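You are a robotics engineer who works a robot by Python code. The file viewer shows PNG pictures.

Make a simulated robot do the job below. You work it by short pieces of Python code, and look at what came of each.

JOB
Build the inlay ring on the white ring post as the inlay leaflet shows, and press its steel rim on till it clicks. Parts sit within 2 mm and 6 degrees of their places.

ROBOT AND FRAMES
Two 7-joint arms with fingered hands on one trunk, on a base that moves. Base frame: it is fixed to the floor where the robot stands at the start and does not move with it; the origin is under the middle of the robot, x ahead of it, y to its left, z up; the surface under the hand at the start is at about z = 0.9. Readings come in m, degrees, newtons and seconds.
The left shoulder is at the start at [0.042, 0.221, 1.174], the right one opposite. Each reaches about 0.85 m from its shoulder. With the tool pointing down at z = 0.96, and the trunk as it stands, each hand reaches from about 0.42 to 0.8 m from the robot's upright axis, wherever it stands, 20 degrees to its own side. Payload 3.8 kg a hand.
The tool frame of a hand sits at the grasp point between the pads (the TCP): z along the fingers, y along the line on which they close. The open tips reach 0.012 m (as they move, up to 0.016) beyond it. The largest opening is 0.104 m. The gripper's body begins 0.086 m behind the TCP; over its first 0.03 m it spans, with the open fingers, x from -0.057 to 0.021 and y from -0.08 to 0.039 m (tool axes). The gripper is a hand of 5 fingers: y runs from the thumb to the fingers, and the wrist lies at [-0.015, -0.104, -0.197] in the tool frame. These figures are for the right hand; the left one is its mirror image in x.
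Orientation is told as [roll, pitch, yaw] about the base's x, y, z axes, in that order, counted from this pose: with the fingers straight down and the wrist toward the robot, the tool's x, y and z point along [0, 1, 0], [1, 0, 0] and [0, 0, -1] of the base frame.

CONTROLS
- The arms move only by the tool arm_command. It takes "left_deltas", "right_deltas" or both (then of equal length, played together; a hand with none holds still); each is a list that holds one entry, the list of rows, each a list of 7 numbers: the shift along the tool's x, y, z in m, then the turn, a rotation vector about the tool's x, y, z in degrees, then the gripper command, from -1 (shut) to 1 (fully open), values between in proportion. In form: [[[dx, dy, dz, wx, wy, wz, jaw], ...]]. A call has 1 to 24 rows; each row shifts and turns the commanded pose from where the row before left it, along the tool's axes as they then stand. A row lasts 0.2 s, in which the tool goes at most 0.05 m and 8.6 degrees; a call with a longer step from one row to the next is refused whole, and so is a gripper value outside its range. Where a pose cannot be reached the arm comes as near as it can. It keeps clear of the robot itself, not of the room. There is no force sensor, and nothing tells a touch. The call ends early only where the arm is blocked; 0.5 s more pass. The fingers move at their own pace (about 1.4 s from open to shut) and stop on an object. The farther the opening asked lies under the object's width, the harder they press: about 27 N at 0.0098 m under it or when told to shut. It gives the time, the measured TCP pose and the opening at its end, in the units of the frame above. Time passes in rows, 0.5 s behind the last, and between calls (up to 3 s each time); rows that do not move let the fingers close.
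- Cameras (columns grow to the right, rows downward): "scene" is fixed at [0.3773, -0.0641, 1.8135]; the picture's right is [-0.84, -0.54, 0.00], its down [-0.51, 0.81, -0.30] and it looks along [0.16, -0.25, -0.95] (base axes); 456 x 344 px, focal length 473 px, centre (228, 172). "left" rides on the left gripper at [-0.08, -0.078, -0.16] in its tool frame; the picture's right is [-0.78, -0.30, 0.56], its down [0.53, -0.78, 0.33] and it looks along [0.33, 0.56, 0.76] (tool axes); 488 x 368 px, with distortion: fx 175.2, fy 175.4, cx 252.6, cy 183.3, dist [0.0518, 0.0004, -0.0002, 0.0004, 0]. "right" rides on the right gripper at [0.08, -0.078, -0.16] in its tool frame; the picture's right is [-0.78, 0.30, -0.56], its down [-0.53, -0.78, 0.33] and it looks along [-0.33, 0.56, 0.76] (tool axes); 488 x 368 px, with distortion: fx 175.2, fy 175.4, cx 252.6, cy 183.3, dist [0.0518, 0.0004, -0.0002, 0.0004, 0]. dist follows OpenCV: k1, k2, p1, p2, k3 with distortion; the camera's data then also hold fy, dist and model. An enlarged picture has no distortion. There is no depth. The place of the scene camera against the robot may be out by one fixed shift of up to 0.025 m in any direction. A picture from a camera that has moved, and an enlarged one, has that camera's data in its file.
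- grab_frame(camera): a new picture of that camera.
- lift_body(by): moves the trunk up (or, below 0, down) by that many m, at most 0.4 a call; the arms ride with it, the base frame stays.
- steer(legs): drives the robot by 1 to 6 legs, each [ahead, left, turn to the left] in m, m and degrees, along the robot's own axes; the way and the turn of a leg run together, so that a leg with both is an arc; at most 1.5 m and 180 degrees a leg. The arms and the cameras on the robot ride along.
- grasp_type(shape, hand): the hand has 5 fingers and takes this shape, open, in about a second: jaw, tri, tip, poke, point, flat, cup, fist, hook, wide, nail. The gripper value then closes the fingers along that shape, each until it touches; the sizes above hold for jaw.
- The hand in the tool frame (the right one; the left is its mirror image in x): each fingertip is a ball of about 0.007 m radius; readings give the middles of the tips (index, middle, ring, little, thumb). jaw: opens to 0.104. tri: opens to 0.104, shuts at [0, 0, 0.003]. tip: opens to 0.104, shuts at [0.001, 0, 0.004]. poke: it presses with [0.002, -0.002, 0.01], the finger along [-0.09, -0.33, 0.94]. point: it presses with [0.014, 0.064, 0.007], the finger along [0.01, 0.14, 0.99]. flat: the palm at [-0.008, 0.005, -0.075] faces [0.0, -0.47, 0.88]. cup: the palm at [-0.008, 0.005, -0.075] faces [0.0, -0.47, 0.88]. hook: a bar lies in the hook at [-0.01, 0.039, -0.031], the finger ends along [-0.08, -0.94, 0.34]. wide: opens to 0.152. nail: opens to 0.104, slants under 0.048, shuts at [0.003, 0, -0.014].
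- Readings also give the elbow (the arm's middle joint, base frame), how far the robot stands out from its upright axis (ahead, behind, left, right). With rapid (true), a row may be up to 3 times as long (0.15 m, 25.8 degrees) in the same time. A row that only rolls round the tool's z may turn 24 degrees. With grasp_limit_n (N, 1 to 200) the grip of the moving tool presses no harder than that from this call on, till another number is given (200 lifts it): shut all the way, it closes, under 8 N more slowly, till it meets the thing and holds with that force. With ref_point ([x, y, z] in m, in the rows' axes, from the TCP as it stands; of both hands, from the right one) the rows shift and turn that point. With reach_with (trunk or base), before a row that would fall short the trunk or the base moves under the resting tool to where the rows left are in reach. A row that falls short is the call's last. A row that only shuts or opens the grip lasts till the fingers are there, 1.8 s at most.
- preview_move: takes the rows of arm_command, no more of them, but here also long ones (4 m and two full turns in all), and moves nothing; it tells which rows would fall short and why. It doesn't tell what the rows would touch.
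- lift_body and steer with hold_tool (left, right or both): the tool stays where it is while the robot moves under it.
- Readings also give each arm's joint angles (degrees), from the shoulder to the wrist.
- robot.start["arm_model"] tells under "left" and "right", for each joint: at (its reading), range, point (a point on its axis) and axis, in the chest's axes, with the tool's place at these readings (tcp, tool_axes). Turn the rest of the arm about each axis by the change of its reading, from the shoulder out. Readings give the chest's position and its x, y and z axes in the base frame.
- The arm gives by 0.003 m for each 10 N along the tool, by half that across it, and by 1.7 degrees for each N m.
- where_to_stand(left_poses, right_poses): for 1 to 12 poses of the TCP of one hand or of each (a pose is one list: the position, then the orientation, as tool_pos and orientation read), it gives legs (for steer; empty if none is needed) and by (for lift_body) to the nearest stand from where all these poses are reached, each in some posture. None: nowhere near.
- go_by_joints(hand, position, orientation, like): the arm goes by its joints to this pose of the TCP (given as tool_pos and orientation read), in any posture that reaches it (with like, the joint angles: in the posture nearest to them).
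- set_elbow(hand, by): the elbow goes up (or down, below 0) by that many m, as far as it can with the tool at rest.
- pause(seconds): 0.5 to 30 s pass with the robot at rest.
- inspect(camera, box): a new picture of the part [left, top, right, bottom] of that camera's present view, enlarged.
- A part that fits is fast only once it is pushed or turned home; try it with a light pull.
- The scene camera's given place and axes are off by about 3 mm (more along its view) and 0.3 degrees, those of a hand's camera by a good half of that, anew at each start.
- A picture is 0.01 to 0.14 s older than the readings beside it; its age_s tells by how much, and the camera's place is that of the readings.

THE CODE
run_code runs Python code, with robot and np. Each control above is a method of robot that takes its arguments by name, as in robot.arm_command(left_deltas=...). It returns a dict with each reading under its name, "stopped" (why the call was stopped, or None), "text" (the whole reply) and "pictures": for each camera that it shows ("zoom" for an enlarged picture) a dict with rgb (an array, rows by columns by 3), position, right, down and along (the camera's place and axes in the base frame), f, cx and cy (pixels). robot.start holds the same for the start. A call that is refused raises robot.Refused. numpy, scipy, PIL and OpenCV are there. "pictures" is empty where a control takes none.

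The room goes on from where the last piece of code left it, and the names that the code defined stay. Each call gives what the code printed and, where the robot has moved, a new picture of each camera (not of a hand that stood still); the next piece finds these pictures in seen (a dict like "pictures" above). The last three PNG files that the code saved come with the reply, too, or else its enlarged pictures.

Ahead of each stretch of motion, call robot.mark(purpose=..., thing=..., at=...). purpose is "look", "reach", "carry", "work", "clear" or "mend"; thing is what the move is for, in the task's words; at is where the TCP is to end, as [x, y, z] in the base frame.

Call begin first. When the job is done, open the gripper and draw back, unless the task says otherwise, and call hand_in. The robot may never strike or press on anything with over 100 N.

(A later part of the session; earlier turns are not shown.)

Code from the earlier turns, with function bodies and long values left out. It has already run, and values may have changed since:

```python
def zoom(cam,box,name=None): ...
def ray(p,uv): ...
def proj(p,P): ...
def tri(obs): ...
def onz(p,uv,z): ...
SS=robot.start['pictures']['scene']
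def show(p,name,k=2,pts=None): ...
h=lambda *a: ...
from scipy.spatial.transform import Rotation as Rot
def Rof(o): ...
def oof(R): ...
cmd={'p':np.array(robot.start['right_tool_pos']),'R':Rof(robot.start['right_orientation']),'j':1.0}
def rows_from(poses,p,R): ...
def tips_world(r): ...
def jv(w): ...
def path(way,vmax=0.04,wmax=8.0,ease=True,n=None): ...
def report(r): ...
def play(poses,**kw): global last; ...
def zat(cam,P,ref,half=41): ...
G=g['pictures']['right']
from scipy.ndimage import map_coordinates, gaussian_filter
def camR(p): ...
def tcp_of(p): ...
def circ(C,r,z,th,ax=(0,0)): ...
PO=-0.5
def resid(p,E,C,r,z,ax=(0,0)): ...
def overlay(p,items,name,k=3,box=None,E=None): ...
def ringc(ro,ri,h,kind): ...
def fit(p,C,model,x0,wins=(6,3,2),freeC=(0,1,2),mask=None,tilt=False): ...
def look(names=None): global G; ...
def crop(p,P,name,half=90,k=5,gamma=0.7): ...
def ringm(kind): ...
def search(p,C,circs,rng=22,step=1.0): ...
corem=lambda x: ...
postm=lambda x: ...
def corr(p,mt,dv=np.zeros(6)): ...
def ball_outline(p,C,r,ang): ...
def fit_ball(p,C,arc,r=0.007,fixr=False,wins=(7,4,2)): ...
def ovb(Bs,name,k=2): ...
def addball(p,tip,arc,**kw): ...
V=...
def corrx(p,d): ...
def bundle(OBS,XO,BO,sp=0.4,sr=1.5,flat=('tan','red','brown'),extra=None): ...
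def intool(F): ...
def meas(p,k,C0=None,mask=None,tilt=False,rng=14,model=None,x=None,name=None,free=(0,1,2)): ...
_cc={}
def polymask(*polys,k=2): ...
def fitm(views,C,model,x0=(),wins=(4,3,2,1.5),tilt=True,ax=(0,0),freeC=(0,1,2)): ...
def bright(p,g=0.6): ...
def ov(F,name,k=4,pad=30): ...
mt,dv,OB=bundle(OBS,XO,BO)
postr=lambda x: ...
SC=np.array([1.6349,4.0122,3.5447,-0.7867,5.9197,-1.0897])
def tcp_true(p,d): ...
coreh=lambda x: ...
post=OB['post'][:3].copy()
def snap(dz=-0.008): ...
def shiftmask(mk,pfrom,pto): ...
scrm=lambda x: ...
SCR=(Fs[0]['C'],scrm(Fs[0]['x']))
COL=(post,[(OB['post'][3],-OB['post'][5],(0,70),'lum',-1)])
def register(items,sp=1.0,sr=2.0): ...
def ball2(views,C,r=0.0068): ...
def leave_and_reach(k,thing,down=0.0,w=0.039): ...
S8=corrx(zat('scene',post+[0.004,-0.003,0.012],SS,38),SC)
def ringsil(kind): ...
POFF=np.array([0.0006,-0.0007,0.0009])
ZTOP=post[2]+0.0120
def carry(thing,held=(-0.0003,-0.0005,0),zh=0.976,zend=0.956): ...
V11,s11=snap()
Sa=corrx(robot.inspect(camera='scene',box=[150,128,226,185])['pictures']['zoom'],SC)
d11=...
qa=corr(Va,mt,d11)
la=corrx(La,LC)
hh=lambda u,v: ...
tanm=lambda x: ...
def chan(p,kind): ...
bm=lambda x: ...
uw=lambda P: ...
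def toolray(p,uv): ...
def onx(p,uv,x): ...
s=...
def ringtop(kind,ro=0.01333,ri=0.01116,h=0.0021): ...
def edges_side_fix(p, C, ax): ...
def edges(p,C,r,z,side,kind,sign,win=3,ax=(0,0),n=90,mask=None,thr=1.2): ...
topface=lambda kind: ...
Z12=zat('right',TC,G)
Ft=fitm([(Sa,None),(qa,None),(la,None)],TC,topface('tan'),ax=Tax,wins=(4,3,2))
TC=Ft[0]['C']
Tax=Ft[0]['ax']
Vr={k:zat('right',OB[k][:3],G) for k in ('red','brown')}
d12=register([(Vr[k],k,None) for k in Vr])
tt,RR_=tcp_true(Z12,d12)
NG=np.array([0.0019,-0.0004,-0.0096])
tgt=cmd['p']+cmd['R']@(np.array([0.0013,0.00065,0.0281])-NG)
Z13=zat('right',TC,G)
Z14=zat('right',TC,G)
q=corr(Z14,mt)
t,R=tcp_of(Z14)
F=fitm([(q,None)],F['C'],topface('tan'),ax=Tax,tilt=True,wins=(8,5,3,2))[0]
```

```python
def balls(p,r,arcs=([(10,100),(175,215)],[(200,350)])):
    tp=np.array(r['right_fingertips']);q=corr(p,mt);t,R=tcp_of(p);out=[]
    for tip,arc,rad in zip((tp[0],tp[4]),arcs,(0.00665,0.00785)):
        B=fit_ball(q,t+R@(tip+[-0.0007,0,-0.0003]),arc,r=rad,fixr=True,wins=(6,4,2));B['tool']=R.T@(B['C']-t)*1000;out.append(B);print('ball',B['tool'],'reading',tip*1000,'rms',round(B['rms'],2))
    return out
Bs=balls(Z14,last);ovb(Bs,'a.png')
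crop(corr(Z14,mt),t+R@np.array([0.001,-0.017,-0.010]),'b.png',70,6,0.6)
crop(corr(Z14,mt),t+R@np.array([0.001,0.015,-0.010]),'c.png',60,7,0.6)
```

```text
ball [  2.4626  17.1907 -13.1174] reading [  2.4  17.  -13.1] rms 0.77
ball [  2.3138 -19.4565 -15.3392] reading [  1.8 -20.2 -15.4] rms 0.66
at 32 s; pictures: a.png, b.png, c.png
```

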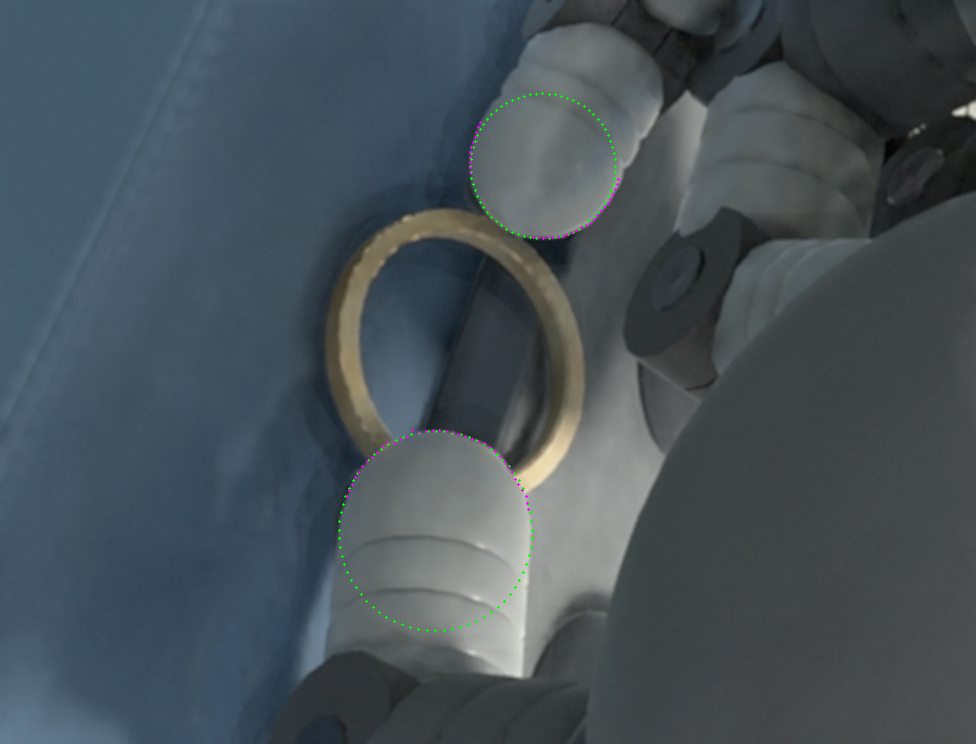

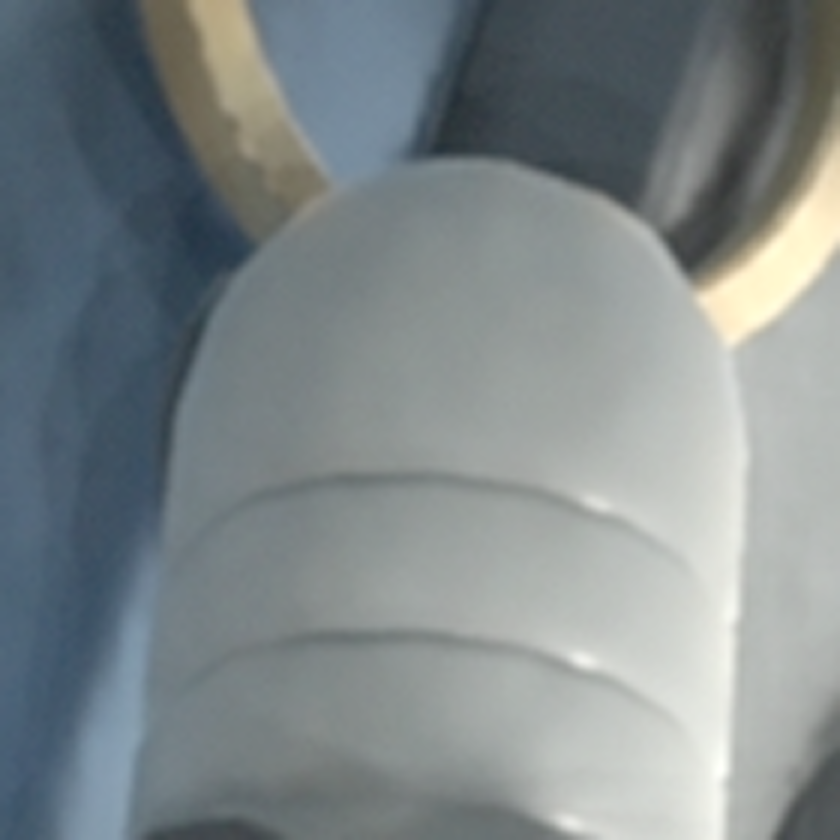

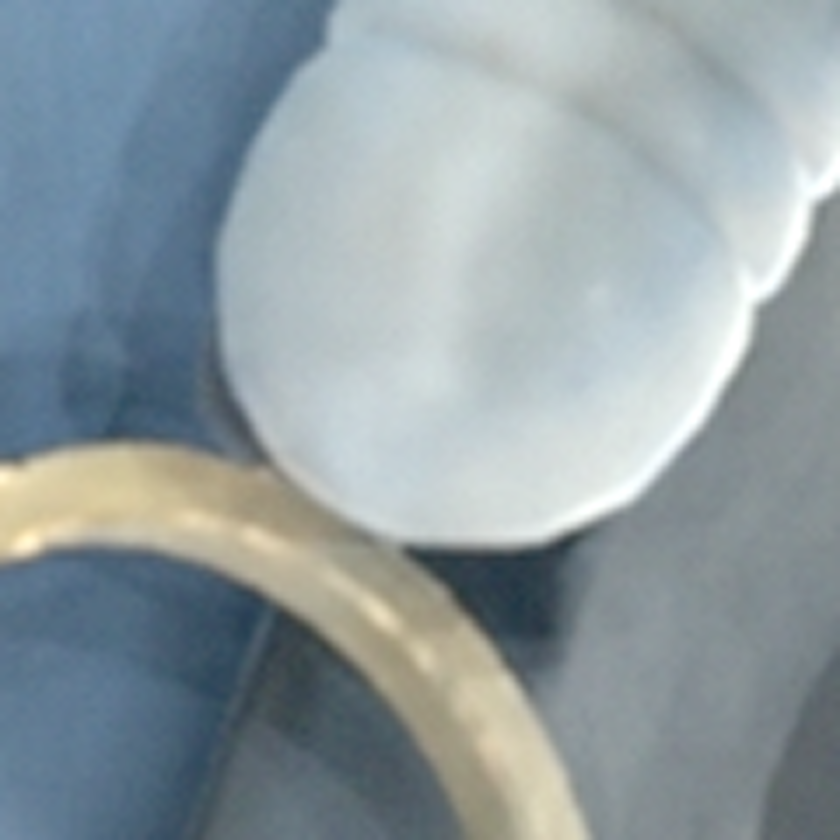

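```python
def hold_check(kind='tan',C0=None,ax=None,name='a.png',mask=None,model=None,wins=(10,7,4,2)):
    look();t,R=tcp_of(G);Z=zat('right',t+R@NG,G);q=corr(Z,mt)
    C0=t+R@(NG if C0 is None else np.array(C0)/1000)
    if ax is None:
        n=-R[:,2];v=np.cross([0,0,1],n);ax=(v/max(np.linalg.norm(v),1e-9)*np.arccos(n[2]))[:2]
    F=fitm([(q,mask)],C0,model or topface(kind),ax=ax,tilt=True,wins=wins)[0];ov(F,name,5)
    n=Rot.from_rotvec([*F['ax'],0]).as_matrix()[:,2]
    print('in tool',R.T@(F['C']-t)*1000,'normal in tool (deg)',np.degrees(R.T@n)[:2]);return Z,F
p0=cmd['p'].copy();nn=-cmd['R'][:,2]
r=play([(p0+nn*z/1000,cmd['R'],-1) for z in (1,2.5,4,5.5,5.5,5.5)])
Z15,F15=hold_check(C0=[0.8,-0.4,-7.5]);show(bright(Z15,0.7),'b.png');Bs=balls(Z15,last)
```

```text
t 33.1 stopped None pos [0.5851, -0.2778, 0.9078] ori [-28.4, 0.1, 24.2] w 0.0206
 meas-cmd mm [-0.0712  0.3898  2.0115] cmd [ 0.5852 -0.2782  0.9058]
 tips [[0.0033, 0.0174, -0.0127], [-0.0097, -0.0044, -0.0553], [-0.0254, -0.0048, -0.0617], [-0.0375, -0.0066, -0.067], [0.0016, -0.0195, -0.0152]]
 joints [52.6, 53.4, -50.4, 105.3, 31.4, -68.8, 11.8] chest [0.003, -0.0002, 1.1793] base [-0.0033, -0.0012, -0.0]
settled [ 0.5856 -0.2776  0.9068] [-28.27     0.2384  24.0667] minus cmd [0.4544 0.5958 1.0355]
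C [ 583.8815 -273.8644  912.5493] x [] tilt [-25.7146 -11.652 ] rms 0.24 98
in tool [ 0.9142 -0.0954 -6.9919] normal in tool (deg) [-0.0386 -0.3566]
ball [  2.6822  17.4615 -12.9969] reading [  3.3  17.4 -12.7] rms 0.82
ball [  2.591  -19.109  -14.7359] reading [  1.6 -19.5 -15.2] rms 0.58
at 33 s; pictures: scene, right, a.png, b.png
```

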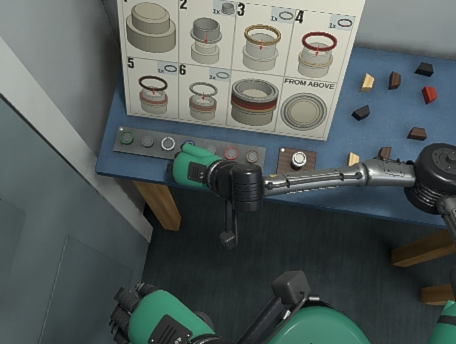

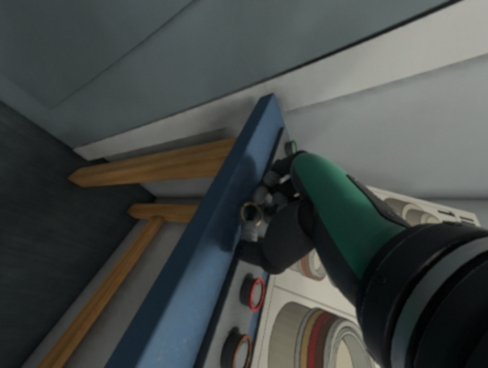

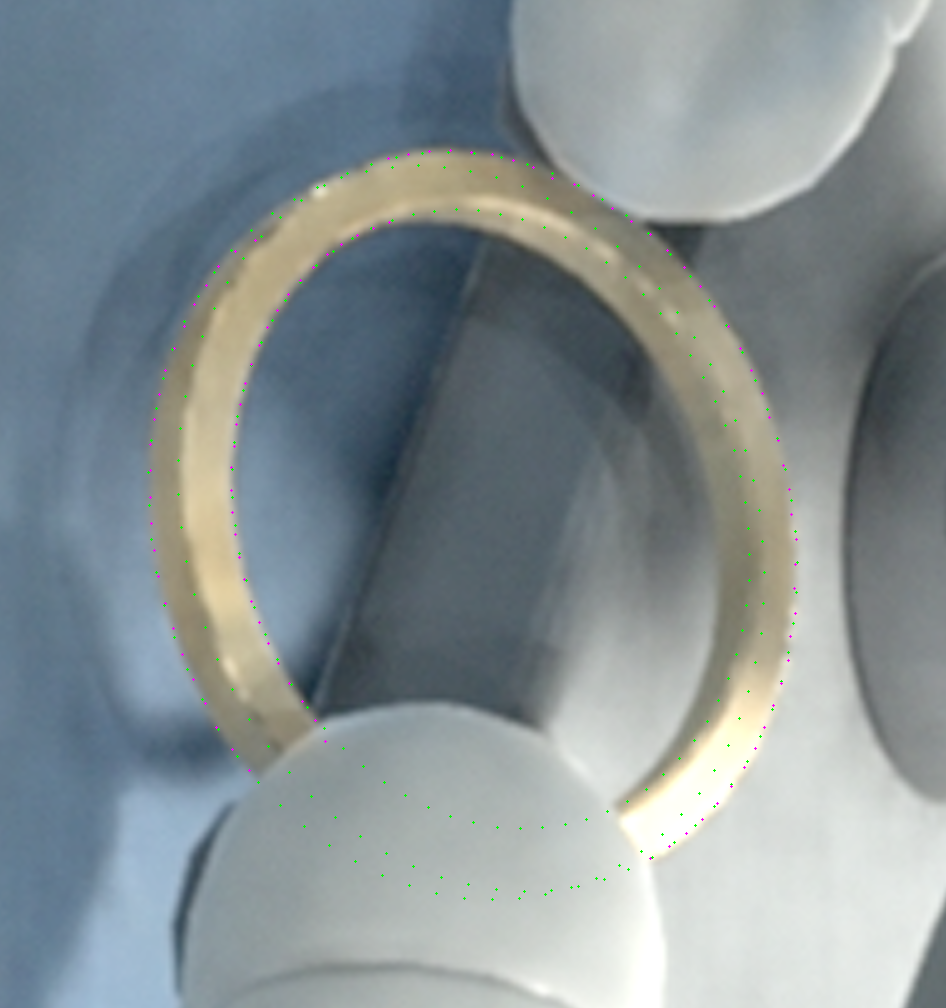

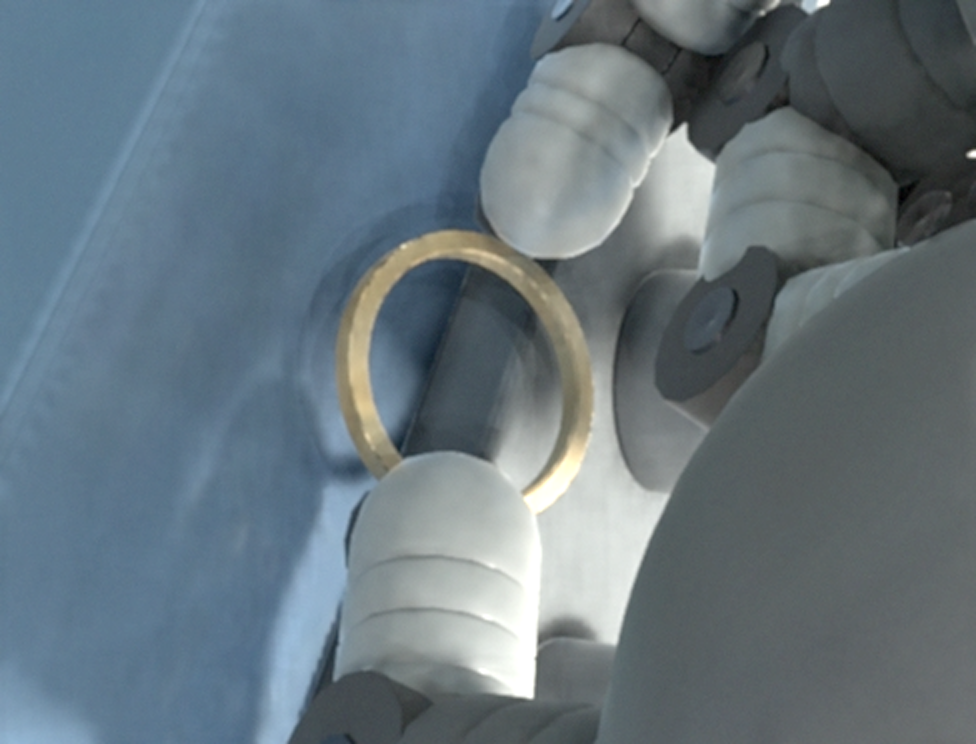

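```python
last=robot.pause(seconds=2.0);report(last)
Z16,F16=hold_check(C0=[0.9,-0.1,-7.0]);Bs=balls(Z16,last)
```

```text
t 35.1 stopped None pos [0.5851, -0.2778, 0.9077] ori [-28.4, 0.1, 24.2] w 0.0206
 meas-cmd mm [-0.0712  0.3898  1.9115] cmd [ 0.5852 -0.2782  0.9058]
 tips [[0.0033, 0.0174, -0.0127], [-0.0097, -0.0044, -0.0553], [-0.0254, -0.0048, -0.0617], [-0.0375, -0.0066, -0.067], [0.0016, -0.0195, -0.0152]]
 joints [52.6, 53.4, -50.4, 105.2, 31.4, -68.8, 11.8] chest [0.003, -0.0002, 1.1793] base [-0.0033, -0.0012, -0.0]
settled [ 0.5856 -0.2776  0.9067] [-28.2718   0.2406  24.0667] minus cmd [0.4521 0.5912 0.9371]
C [ 583.876  -273.8582  912.4451] x [] tilt [-25.7571 -11.6627] rms 0.21 98
in tool [ 0.9265 -0.0941 -6.9921] normal in tool (deg) [ 0.0028 -0.3512]
ball [  2.6755  17.46   -12.9995] reading [  3.3  17.4 -12.7] rms 1.1
ball [  2.5967 -19.1193 -14.7285] reading [  1.6 -19.5 -15.2] rms 0.58
at 35 s; pictures: scene, a.png
```

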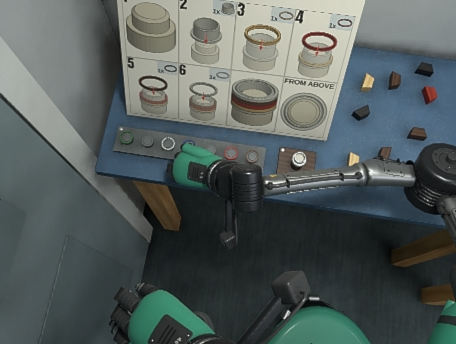

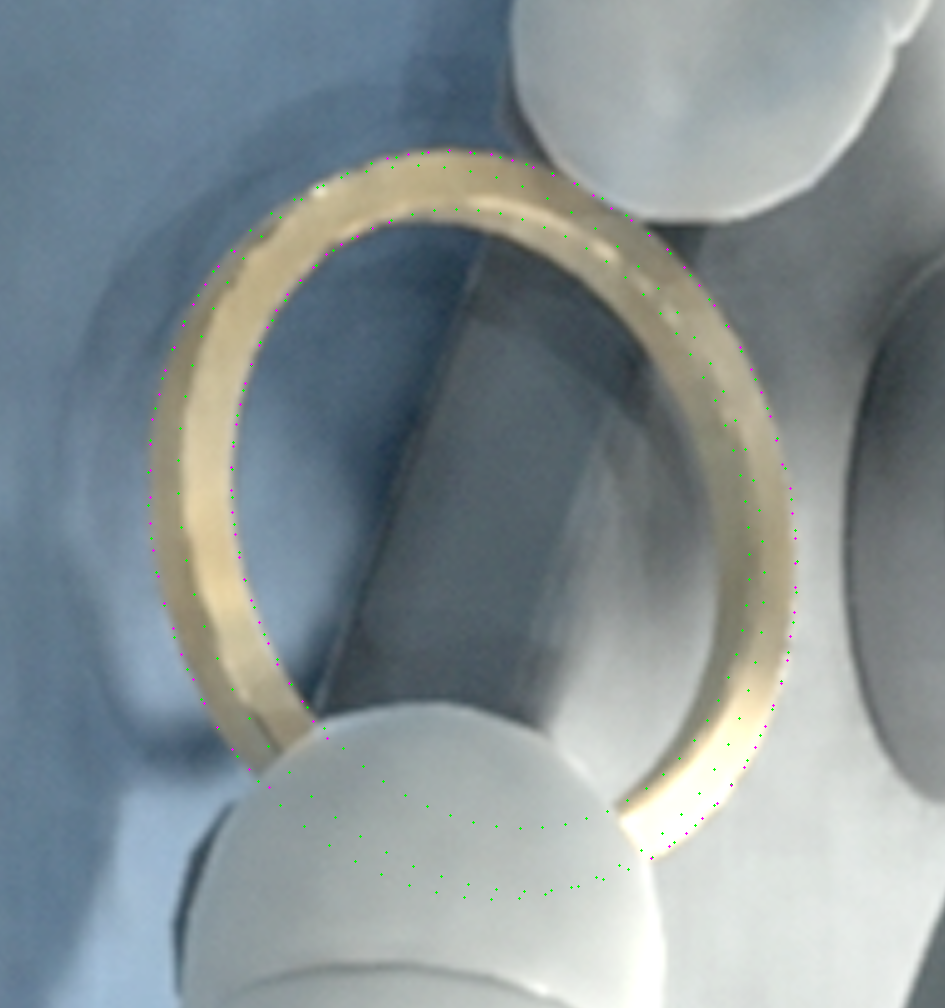

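```python
PY=-10.;KY=-30.
held=np.array([0.0011,-0.0002,-0.0075]);Qp=Rof([0,0,PY])
hov=np.array([post[0],post[1],ZTOP+0.014])-Qp@held-POFF
robot.mark(purpose='carry',thing='tan inlay ring',at=[float(hov[0]),float(hov[1]),0.946])
def slerp(A,B,f): return A@Rot.from_rotvec(f*Rot.from_matrix(A.T@B).as_rotvec()).as_matrix()
p0=cmd['p'].copy();Q0=cmd['R']
m1=p0+[0,0,0.025];m2=p0+0.4*(hov-p0);m2[2]=hov[2]+0.002
r=play(path([(m1,slerp(Q0,Qp,0.08),-1),(m2,slerp(Q0,Qp,0.55),-1),(hov,Qp,-1)],vmax=0.02,wmax=5))
def snap(dz=0.0):
    look();t,R=tcp_of(G)
    V=zat('right',t+[0,0,dz],G);S=corrx(zat('scene',post+[0.004,-0.003,0.012],SS,38),SC)
    return V,S,{k:zat('right',OB[k][:3],G) for k in REF}
REF=['brown','red','steel']
V17,s17,V17r=snap();show(bright(V17,0.8),'a.png');show(bright(s17,0.8),'b.png')
```

```text
t 38.4 stopped None pos [0.4166, -0.3862, 0.9638] ori [0.1, 0.2, -9.9] w 0.0206
 meas-cmd mm [0.567  1.6537 0.1517] cmd [ 0.416  -0.3879  0.9636]
 tips [[0.0033, 0.0174, -0.0127], [-0.0097, -0.0044, -0.0553], [-0.0254, -0.0048, -0.0617], [-0.0375, -0.0066, -0.067], [0.0016, -0.0195, -0.0152]]
 joints [39.6, 109.2, -42.9, 130.6, 67.2, -46.8, 53.1] chest [0.0031, 0.0, 1.1809] base [-0.0033, -0.0012, -0.0]
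settled [ 0.4163 -0.3876  0.9635] [ 0.0311  0.2653 -9.9609] minus cmd [ 0.2721  0.2102 -0.1171]
at 38 s; pictures: scene, right, a.png, b.png
```

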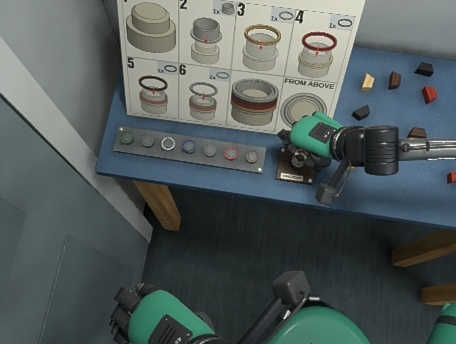

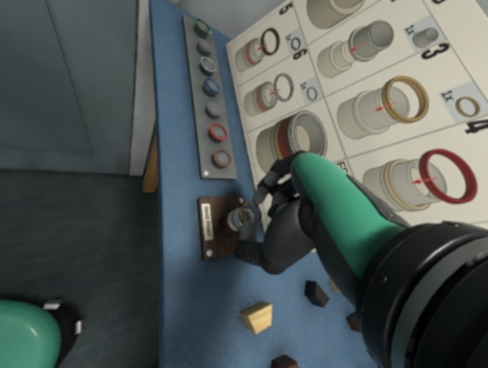

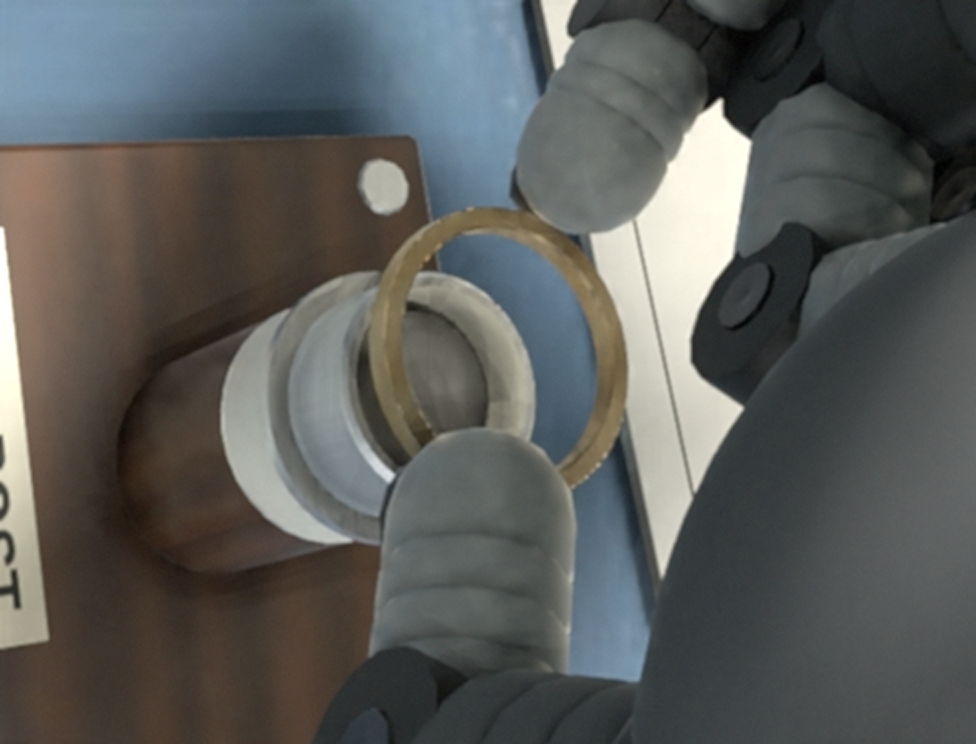

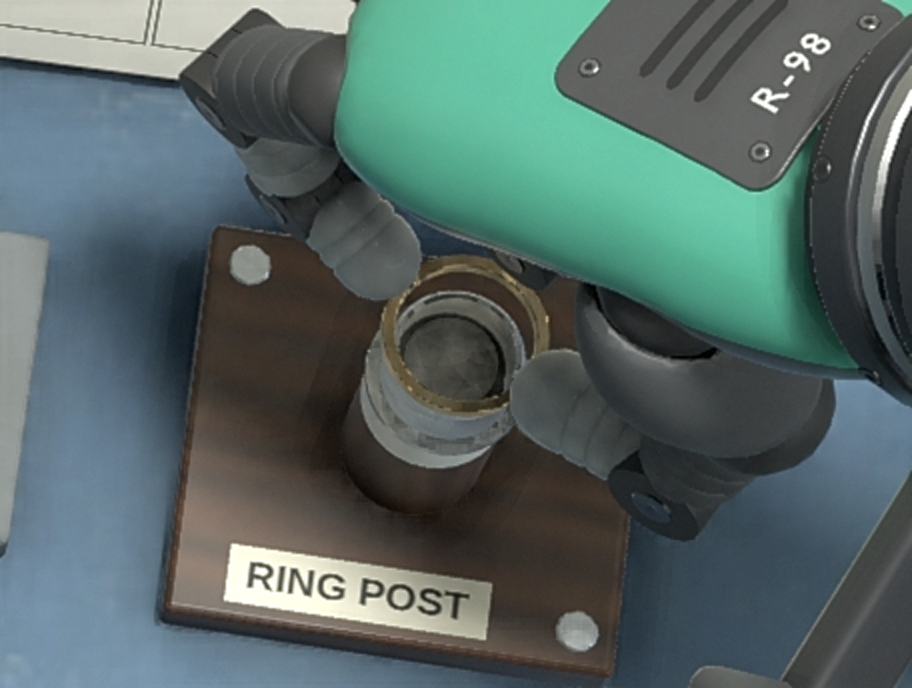

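```python
def thumbmask(p):
    # thumb outline in the hand camera while pinching with the nails (drawn on V17)
    m=polymask([(378,500),(400,462),(440,432),(480,424),(520,432),(560,462),(580,500),(580,740),(370,740)])
    return shiftmask(m,V17,p)
def reg(V,Vr):
    d=register([(V,COL,thumbmask(V)),(V,SCR,None)]+[(Vr[k],k,None) for k in Vr])
    t,R=tcp_true(V,d);print('true tcp',t*1000,'minus cmd',(t-cmd['p'])*1000,oof(R));return corr(V,mt,d),t,R
q17,t17,R17=reg(V17,V17r)
ring0=t17+R17@held
def ringfit(q,s,C,t,R,kind='tan',ax=(0,0),wins=(6,4,3,2),names='ab',model=None,tilt=True):
    ti=t+R@np.array([0.0026,0.0174,-0.013]);tt=t+R@np.array([0.0024,-0.0192,-0.015])
    def ms(uv): return any(np.linalg.norm(uv-proj(s,c)[0])<(r+0.0005)*s['f']/np.linalg.norm(c-s['position']) for c,r in ((ti,0.0067),(tt,0.0079)))
    F=fitm([(q,thumbmask(q)),(s,ms)],C,model or topface(kind),ax=ax,wins=wins,tilt=tilt)
    if names: ov(F[0],names[0]+'.png',5);ov(F[1],names[1]+'.png',7)
    print('ring in tool',R.T@(F[0]['C']-t)*1000);return F
FR=ringfit(q17,s17,ring0,t17,R17)
def near_ring(p,F,pad=3):
    pts=np.vstack([proj(p,circ(F['C'],r,z,np.linspace(0,6.283,200),F['ax'])) for r in (0.0112,0.0122,0.0133) for z in (0,-0.002)])
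    return lambda uv:np.min(np.linalg.norm(pts-uv,axis=1))<pad
mq=near_ring(q17,FR[0],4);tm=thumbmask(q17);msr=near_ring(s17,FR[0],2.5)
q11=corr(V11,mt,d11)
coretop=lambda x:[(0.00934,0,'all','rgb',0),(0.0105,0,(120,180),'rgb',0),(0.0111,-0.0101,(0,70),'rgb',0),(0.0133,-0.0101,(65,100),'rgb',0)]
FC=fitm([(q17,lambda uv:mq(uv) or tm(uv)),(s17,lambda uv:msr(uv) or (uv[0]>254 and uv[1]>174)),(S8,polymask([(300,345),(440,362),(480,355),(520,362),(600,350),(600,600),(300,600)])),(q11,polymask([(368,250),(372,320),(410,355),(400,460),(440,500),(440,600),(900,600),(900,250)]))],[post[0],post[1],ZTOP],coretop,wins=(3,2,2),tilt=False);ov(FC[0],'c.png',5)
print('core top - post',(FC[0]['C']-post)*1000,'ring - core',(FR[0]['C']-FC[0]['C'])*1000)
```

```text
view err [ 0.2374  0.0424  0.5291  0.8437 -2.5208 -0.0059] rms [(0.18, 35), (0.27, 84), (0.25, 129), (0.23, 129), (0.31, 109)]
true tcp [ 416.5425 -387.6012  964.0603] minus cmd [0.5095 0.2526 0.412 ] [ 0.1037  0.1314 -9.961 ]
C [ 416.2697 -386.2019  971.6899] x [] tilt [ 0.8333 -0.0004] rms 0.41 191
ring in tool [ 1.3448 -0.5282 -7.626 ]
C [ 416.2788 -387.4986  958.577 ] x [] tilt [0. 0.] rms 0.26 363
core top - post [-0.3482 -0.0629 12.5287] ring - core [-0.0091  1.2967 13.1129]
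at 38 s; pictures: a.png, b.png, c.png
```

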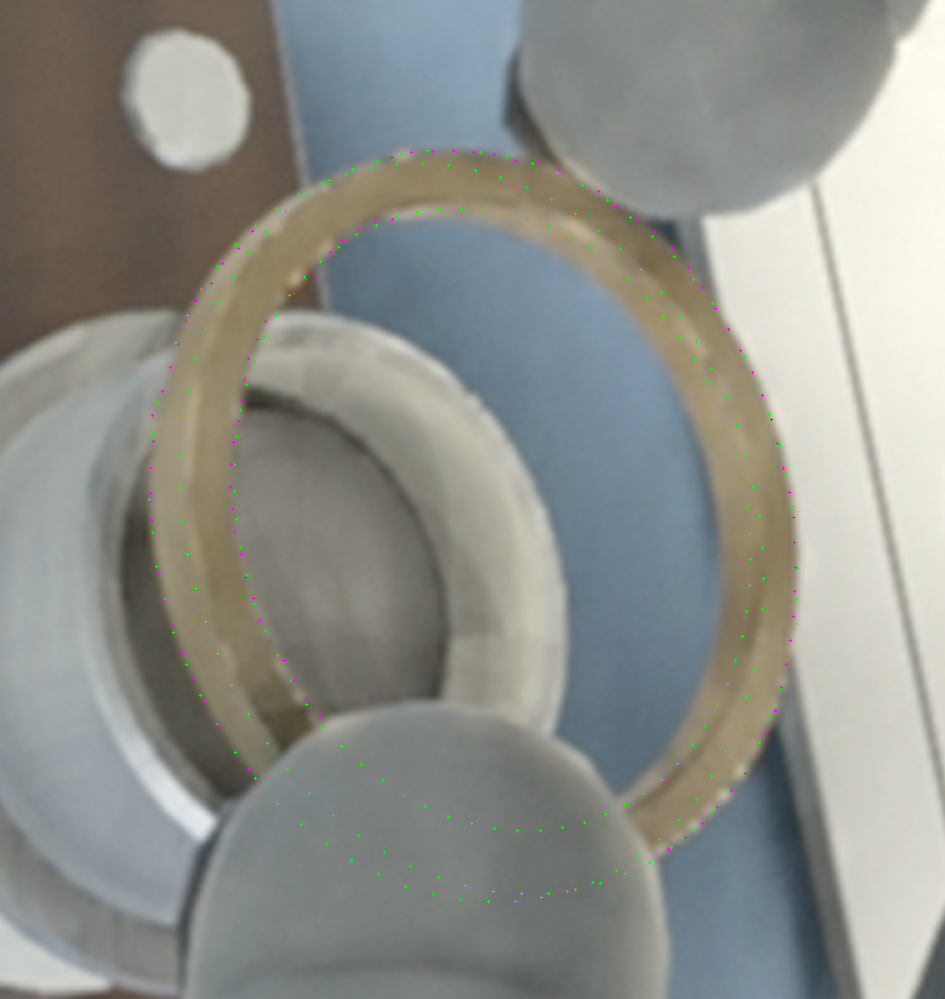

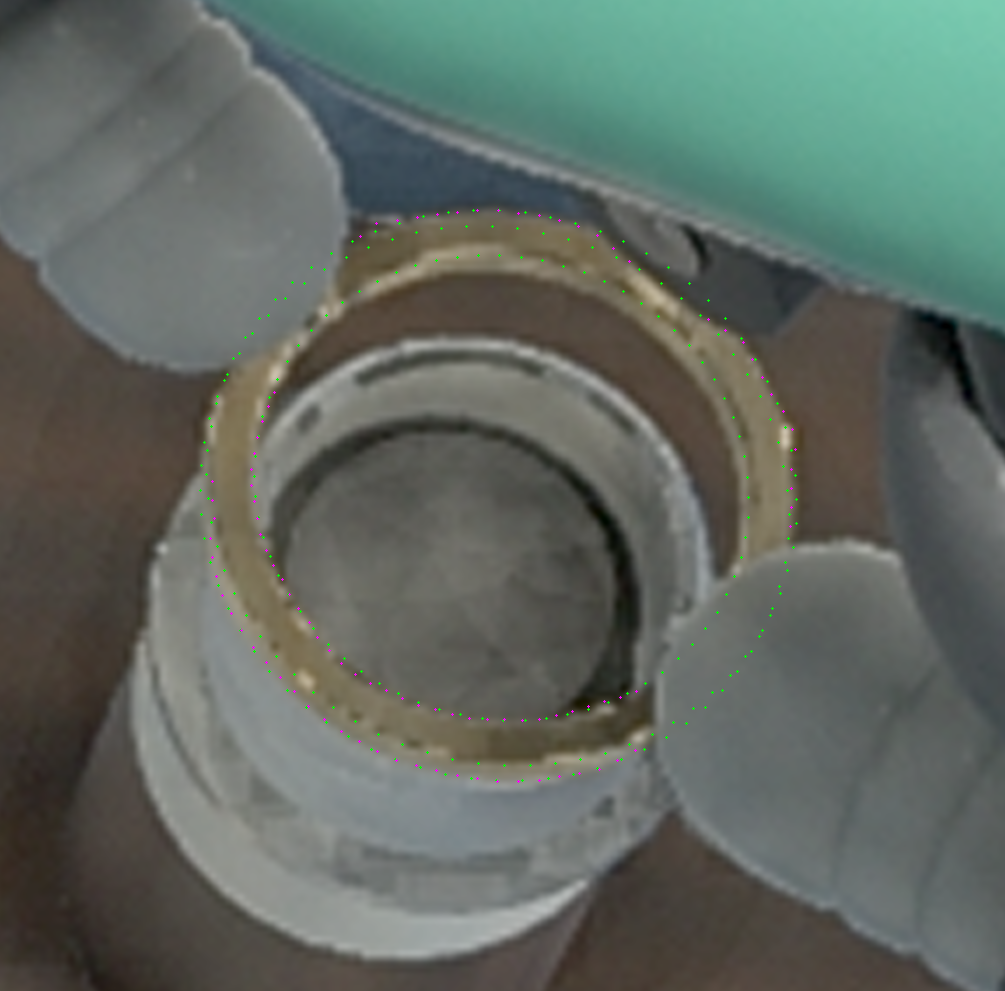

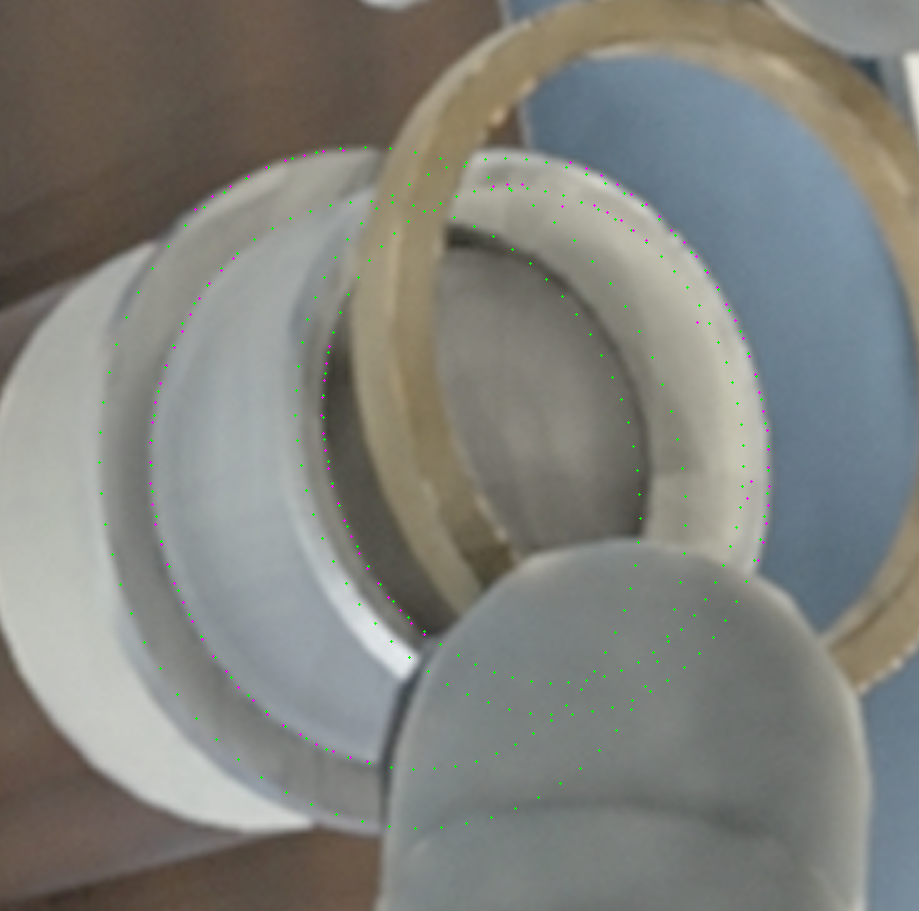

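```python
CT=FC[0]['C'].copy();held=R17.T@(FR[0]['C']-t17)
d=CT+[0,0,0.0033]-FR[0]['C']
r=play(path([(cmd['p']+d,cmd['R'],-1)],vmax=0.004))
V18,s18,V18r=snap();q18,t18,R18=reg(V18,V18r)
FR=ringfit(q18,s18,t18+R18@held,t18,R18,wins=(3,2,2))
print('ring - core',(FR[0]['C']-CT)*1000,'by hand pose',(t18+R18@held-CT)*1000)
```

```text
t 39.7 stopped None pos [0.4159, -0.3876, 0.9538] ori [0.0, 0.2, -9.9] w 0.0206
 meas-cmd mm [-0.1421  1.5505 -0.0354] cmd [ 0.416  -0.3892  0.9538]
 tips [[0.0033, 0.0174, -0.0127], [-0.0097, -0.0044, -0.0553], [-0.0254, -0.0048, -0.0617], [-0.0375, -0.0066, -0.067], [0.0016, -0.0195, -0.0152]]
 joints [39.0, 108.9, -44.0, 130.4, 65.4, -45.9, 54.0] chest [0.003, 0.0, 1.1809] base [-0.0033, -0.0012, -0.0]
settled [ 0.4167 -0.3886  0.954 ] [ 0.0385  0.2727 -9.9455] minus cmd [0.6711 0.5477 0.1753]
view err [-1.0094 -0.509   1.0103  0.1803 -1.8501 -0.5094] rms [(0.26, 35), (0.3, 85), (0.23, 129), (0.23, 129), (0.29, 105)]
true tcp [ 415.7038 -389.1118  955.021 ] minus cmd [-0.3383  0.0387  1.1856] [ 0.067   0.1701 -9.9746]
C [ 415.3674 -387.3584  963.2113] x [] tilt [0.1314 1.079 ] rms 0.58 186
ring in tool [ 1.6782 -0.6594 -8.1864]
ring - core [-0.9114  0.1402  4.6343] by hand pose [-0.8415 -0.2099  4.0731]
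at 40 s; pictures: scene, right, a.png, b.png
```

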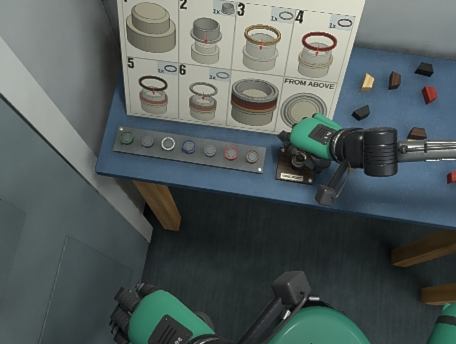

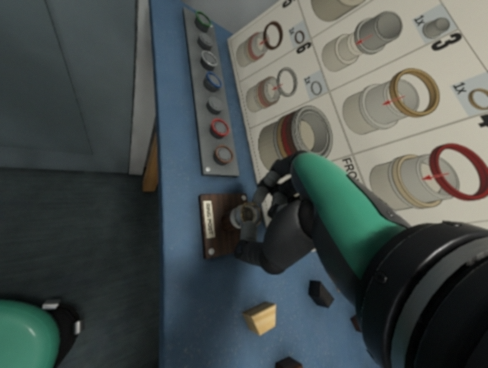

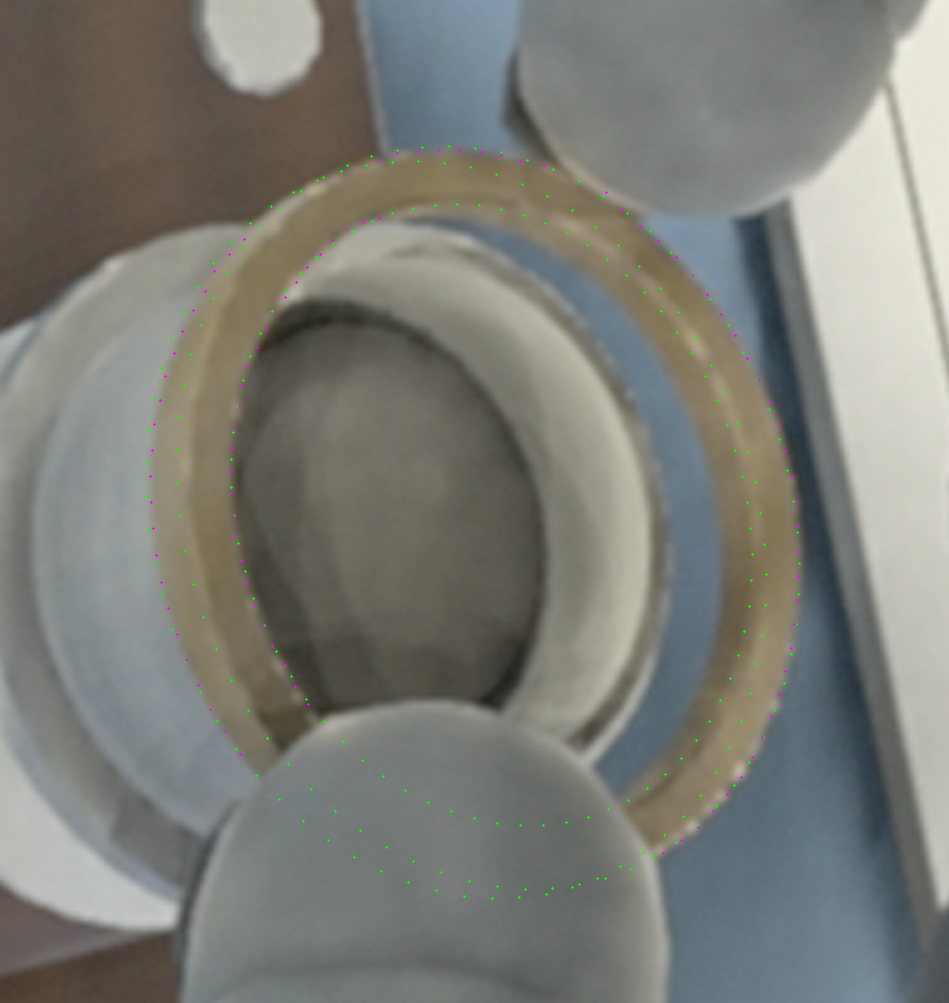

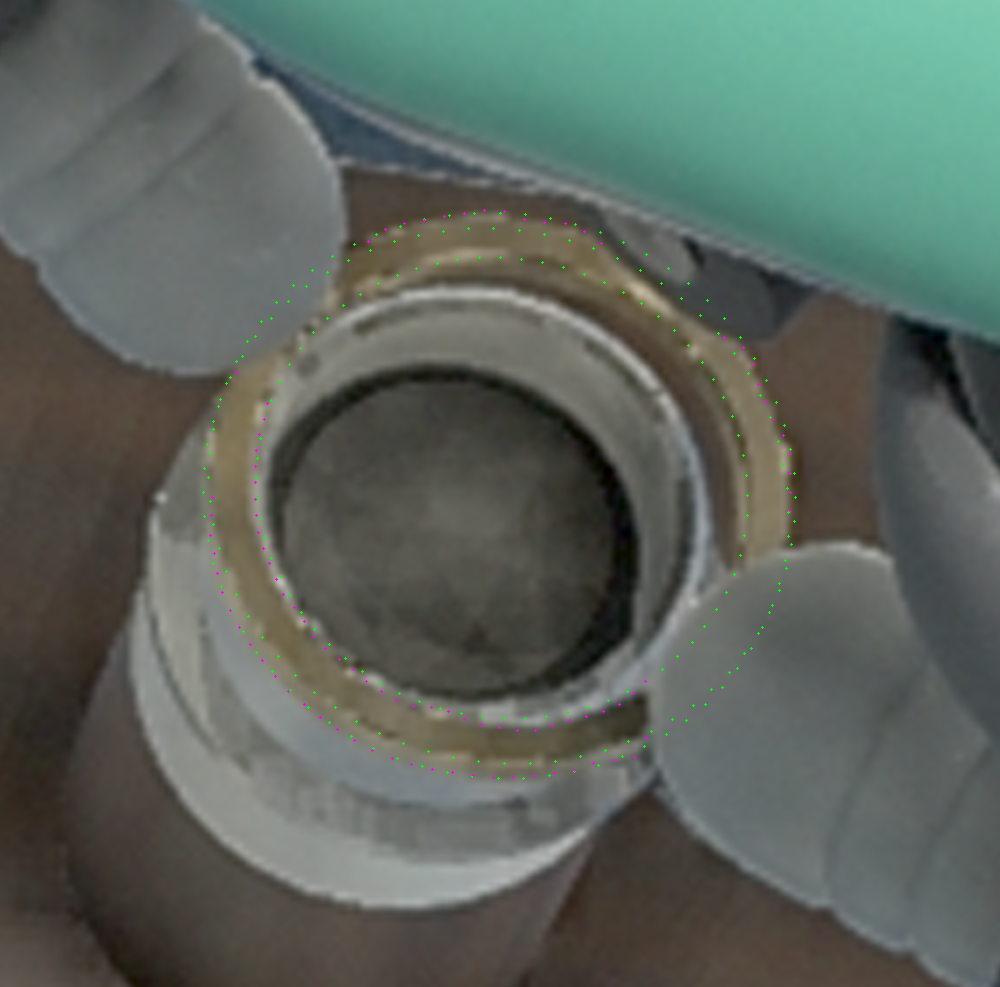

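```python
held=np.array([0.00145,-0.00057,-0.0078])
p0=cmd['p']+[0.00085,0.0,0]
r=play([(p0+[0,0,-0.0005],cmd['R'],-1),(p0+[0,0,-0.0015],cmd['R'],-1)])
def check(kind='tan',wins=(3,2,2),model=None,tilt=True):
    global V,s,q,t,R,FR
    V,s,Vr=snap();q,t,R=reg(V,Vr)
    FR=ringfit(q,s,t+R@held,t,R,kind,wins=wins,model=model,tilt=tilt)
    print('ring - core',(FR[0]['C']-CT)*1000,'by hand pose',(t+R@held-CT)*1000)
check()
```

```text
t 40.2 stopped None pos [0.4162, -0.3883, 0.9533] ori [0.0, 0.2, -9.9] w 0.0206
 meas-cmd mm [-0.6921  0.8505  0.9646] cmd [ 0.4169 -0.3892  0.9523]
 tips [[0.0033, 0.0174, -0.0127], [-0.0097, -0.0044, -0.0553], [-0.0254, -0.0048, -0.0617], [-0.0375, -0.0066, -0.067], [0.0016, -0.0195, -0.0152]]
 joints [38.8, 108.7, -44.1, 130.2, 65.1, -45.8, 54.0] chest [0.0031, 0.0, 1.1809] base [-0.0033, -0.0012, -0.0]
settled [ 0.4161 -0.3893  0.9529] [-0.0472  0.3442 -9.9049] minus cmd [-0.7501 -0.1089  0.5994]
view err [ 0.2666 -0.3703  0.4812  0.8684 -2.9694 -1.0652] rms [(0.15, 35), (0.23, 80), (0.21, 129), (0.26, 129), (0.28, 103)]
true tcp [ 416.4086 -389.6297  953.416 ] minus cmd [-0.4835 -0.4793  1.0806] [ 0.0312  0.1852 -9.9656]
C [ 416.236  -388.2481  961.0558] x [] tilt [0.1257 0.5062] rms 0.38 186
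ring in tool [ 1.335  -0.4338 -7.6377]
ring - core [-0.0428 -0.7495  2.4788] by hand pose [-0.1566 -0.6129  2.6416]
at 40 s; pictures: scene, a.png, b.png
```

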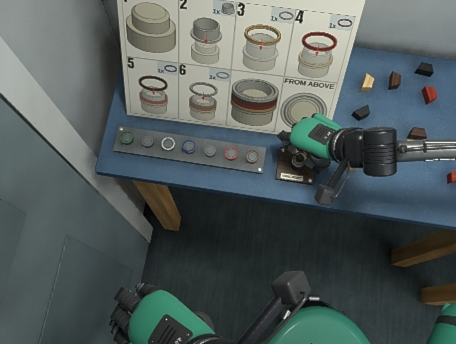

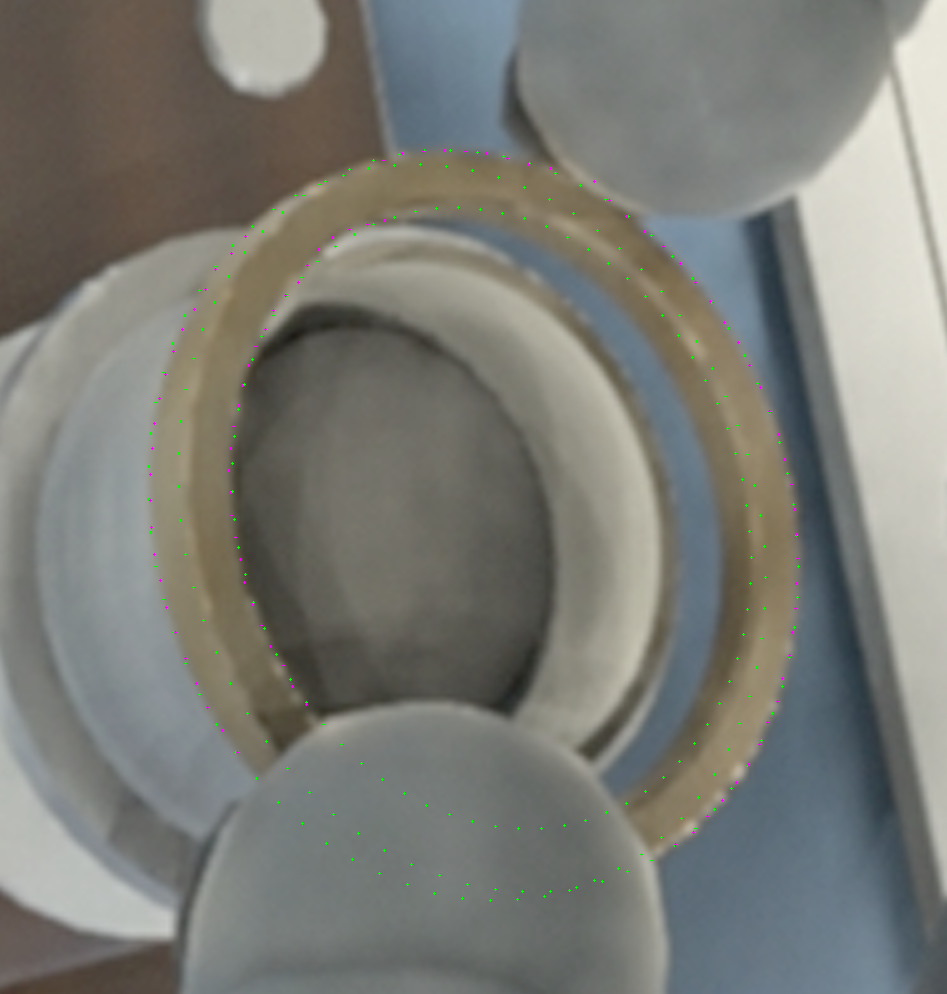

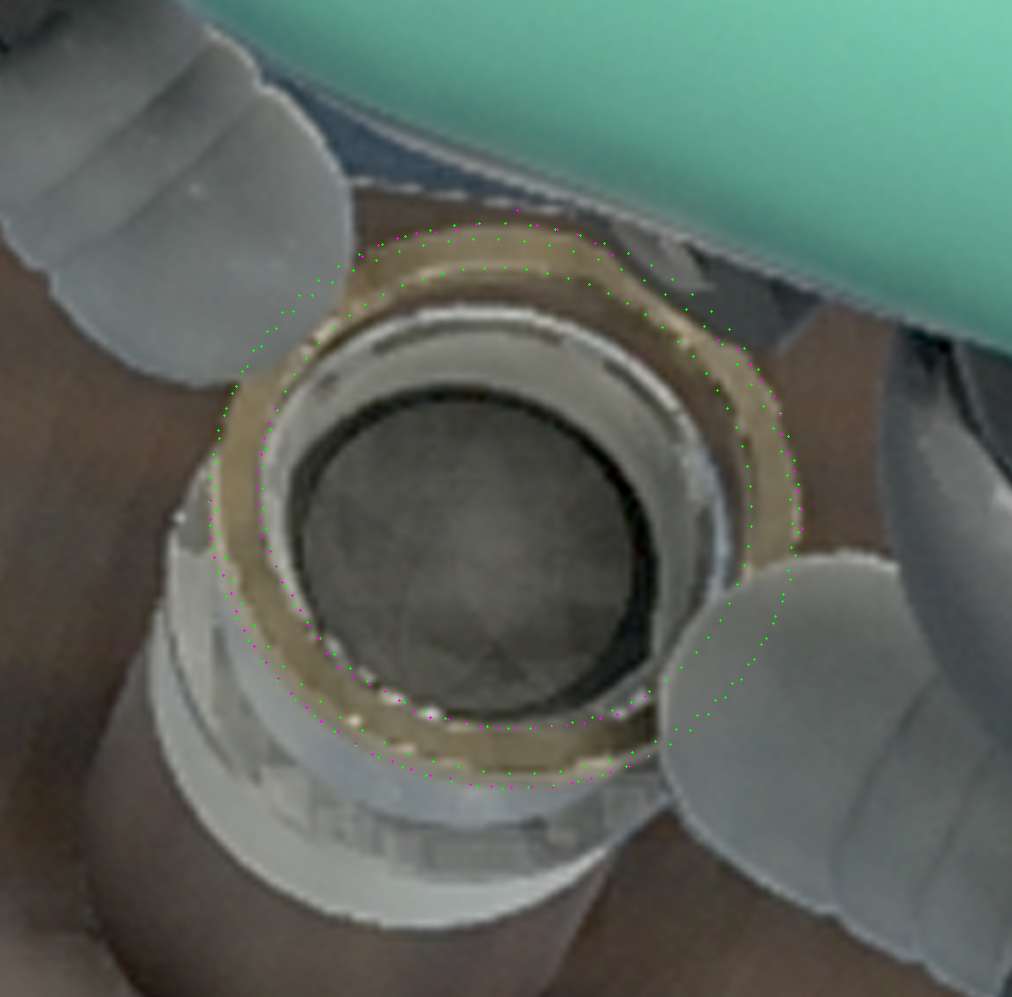

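```python
p0=cmd['p']+[0.0001,0.0006,0]
r=play([(p0+[0,0,-z/1000],cmd['R'],-1) for z in (0,0.5,1.2,2.0,2.8)])
check()
```

```text
t 41.6 stopped None pos [0.4177, -0.3885, 0.9497] ori [0.0, 0.2, -9.9] w 0.0206
 meas-cmd mm [0.7079 0.0505 0.1646] cmd [ 0.417  -0.3886  0.9495]
 tips [[0.0033, 0.0174, -0.0127], [-0.0097, -0.0044, -0.0553], [-0.0254, -0.0048, -0.0617], [-0.0375, -0.0066, -0.067], [0.0016, -0.0195, -0.0152]]
 joints [38.5, 108.1, -44.2, 130.1, 64.2, -45.8, 54.5] chest [0.0031, 0.0, 1.1809] base [-0.0033, -0.0012, -0.0]
settled [ 0.4179 -0.3887  0.9493] [ 0.0122  0.3373 -9.9712] minus cmd [ 0.8891 -0.1215 -0.2751]
view err [-0.4993  0.0006  0.6498  0.3586 -3.0405  0.3528] rms [(0.2, 33), (0.25, 82), (0.25, 129), (0.23, 129), (0.3, 104)]
true tcp [ 417.3818 -388.6714  949.9101] minus cmd [ 0.3898 -0.1209  0.3747] [ 0.0626  0.1693 -9.9508]
C [ 417.0781 -387.1935  957.7823] x [] tilt [ 0.675  -0.0376] rms 0.52 171
ring in tool [ 1.4117 -0.5778 -7.869 ]
ring - core [ 0.7993  0.3051 -0.7947] by hand pose [ 0.8134  0.3415 -0.8637]
at 42 s; pictures: scene, right, a.png, b.png
```

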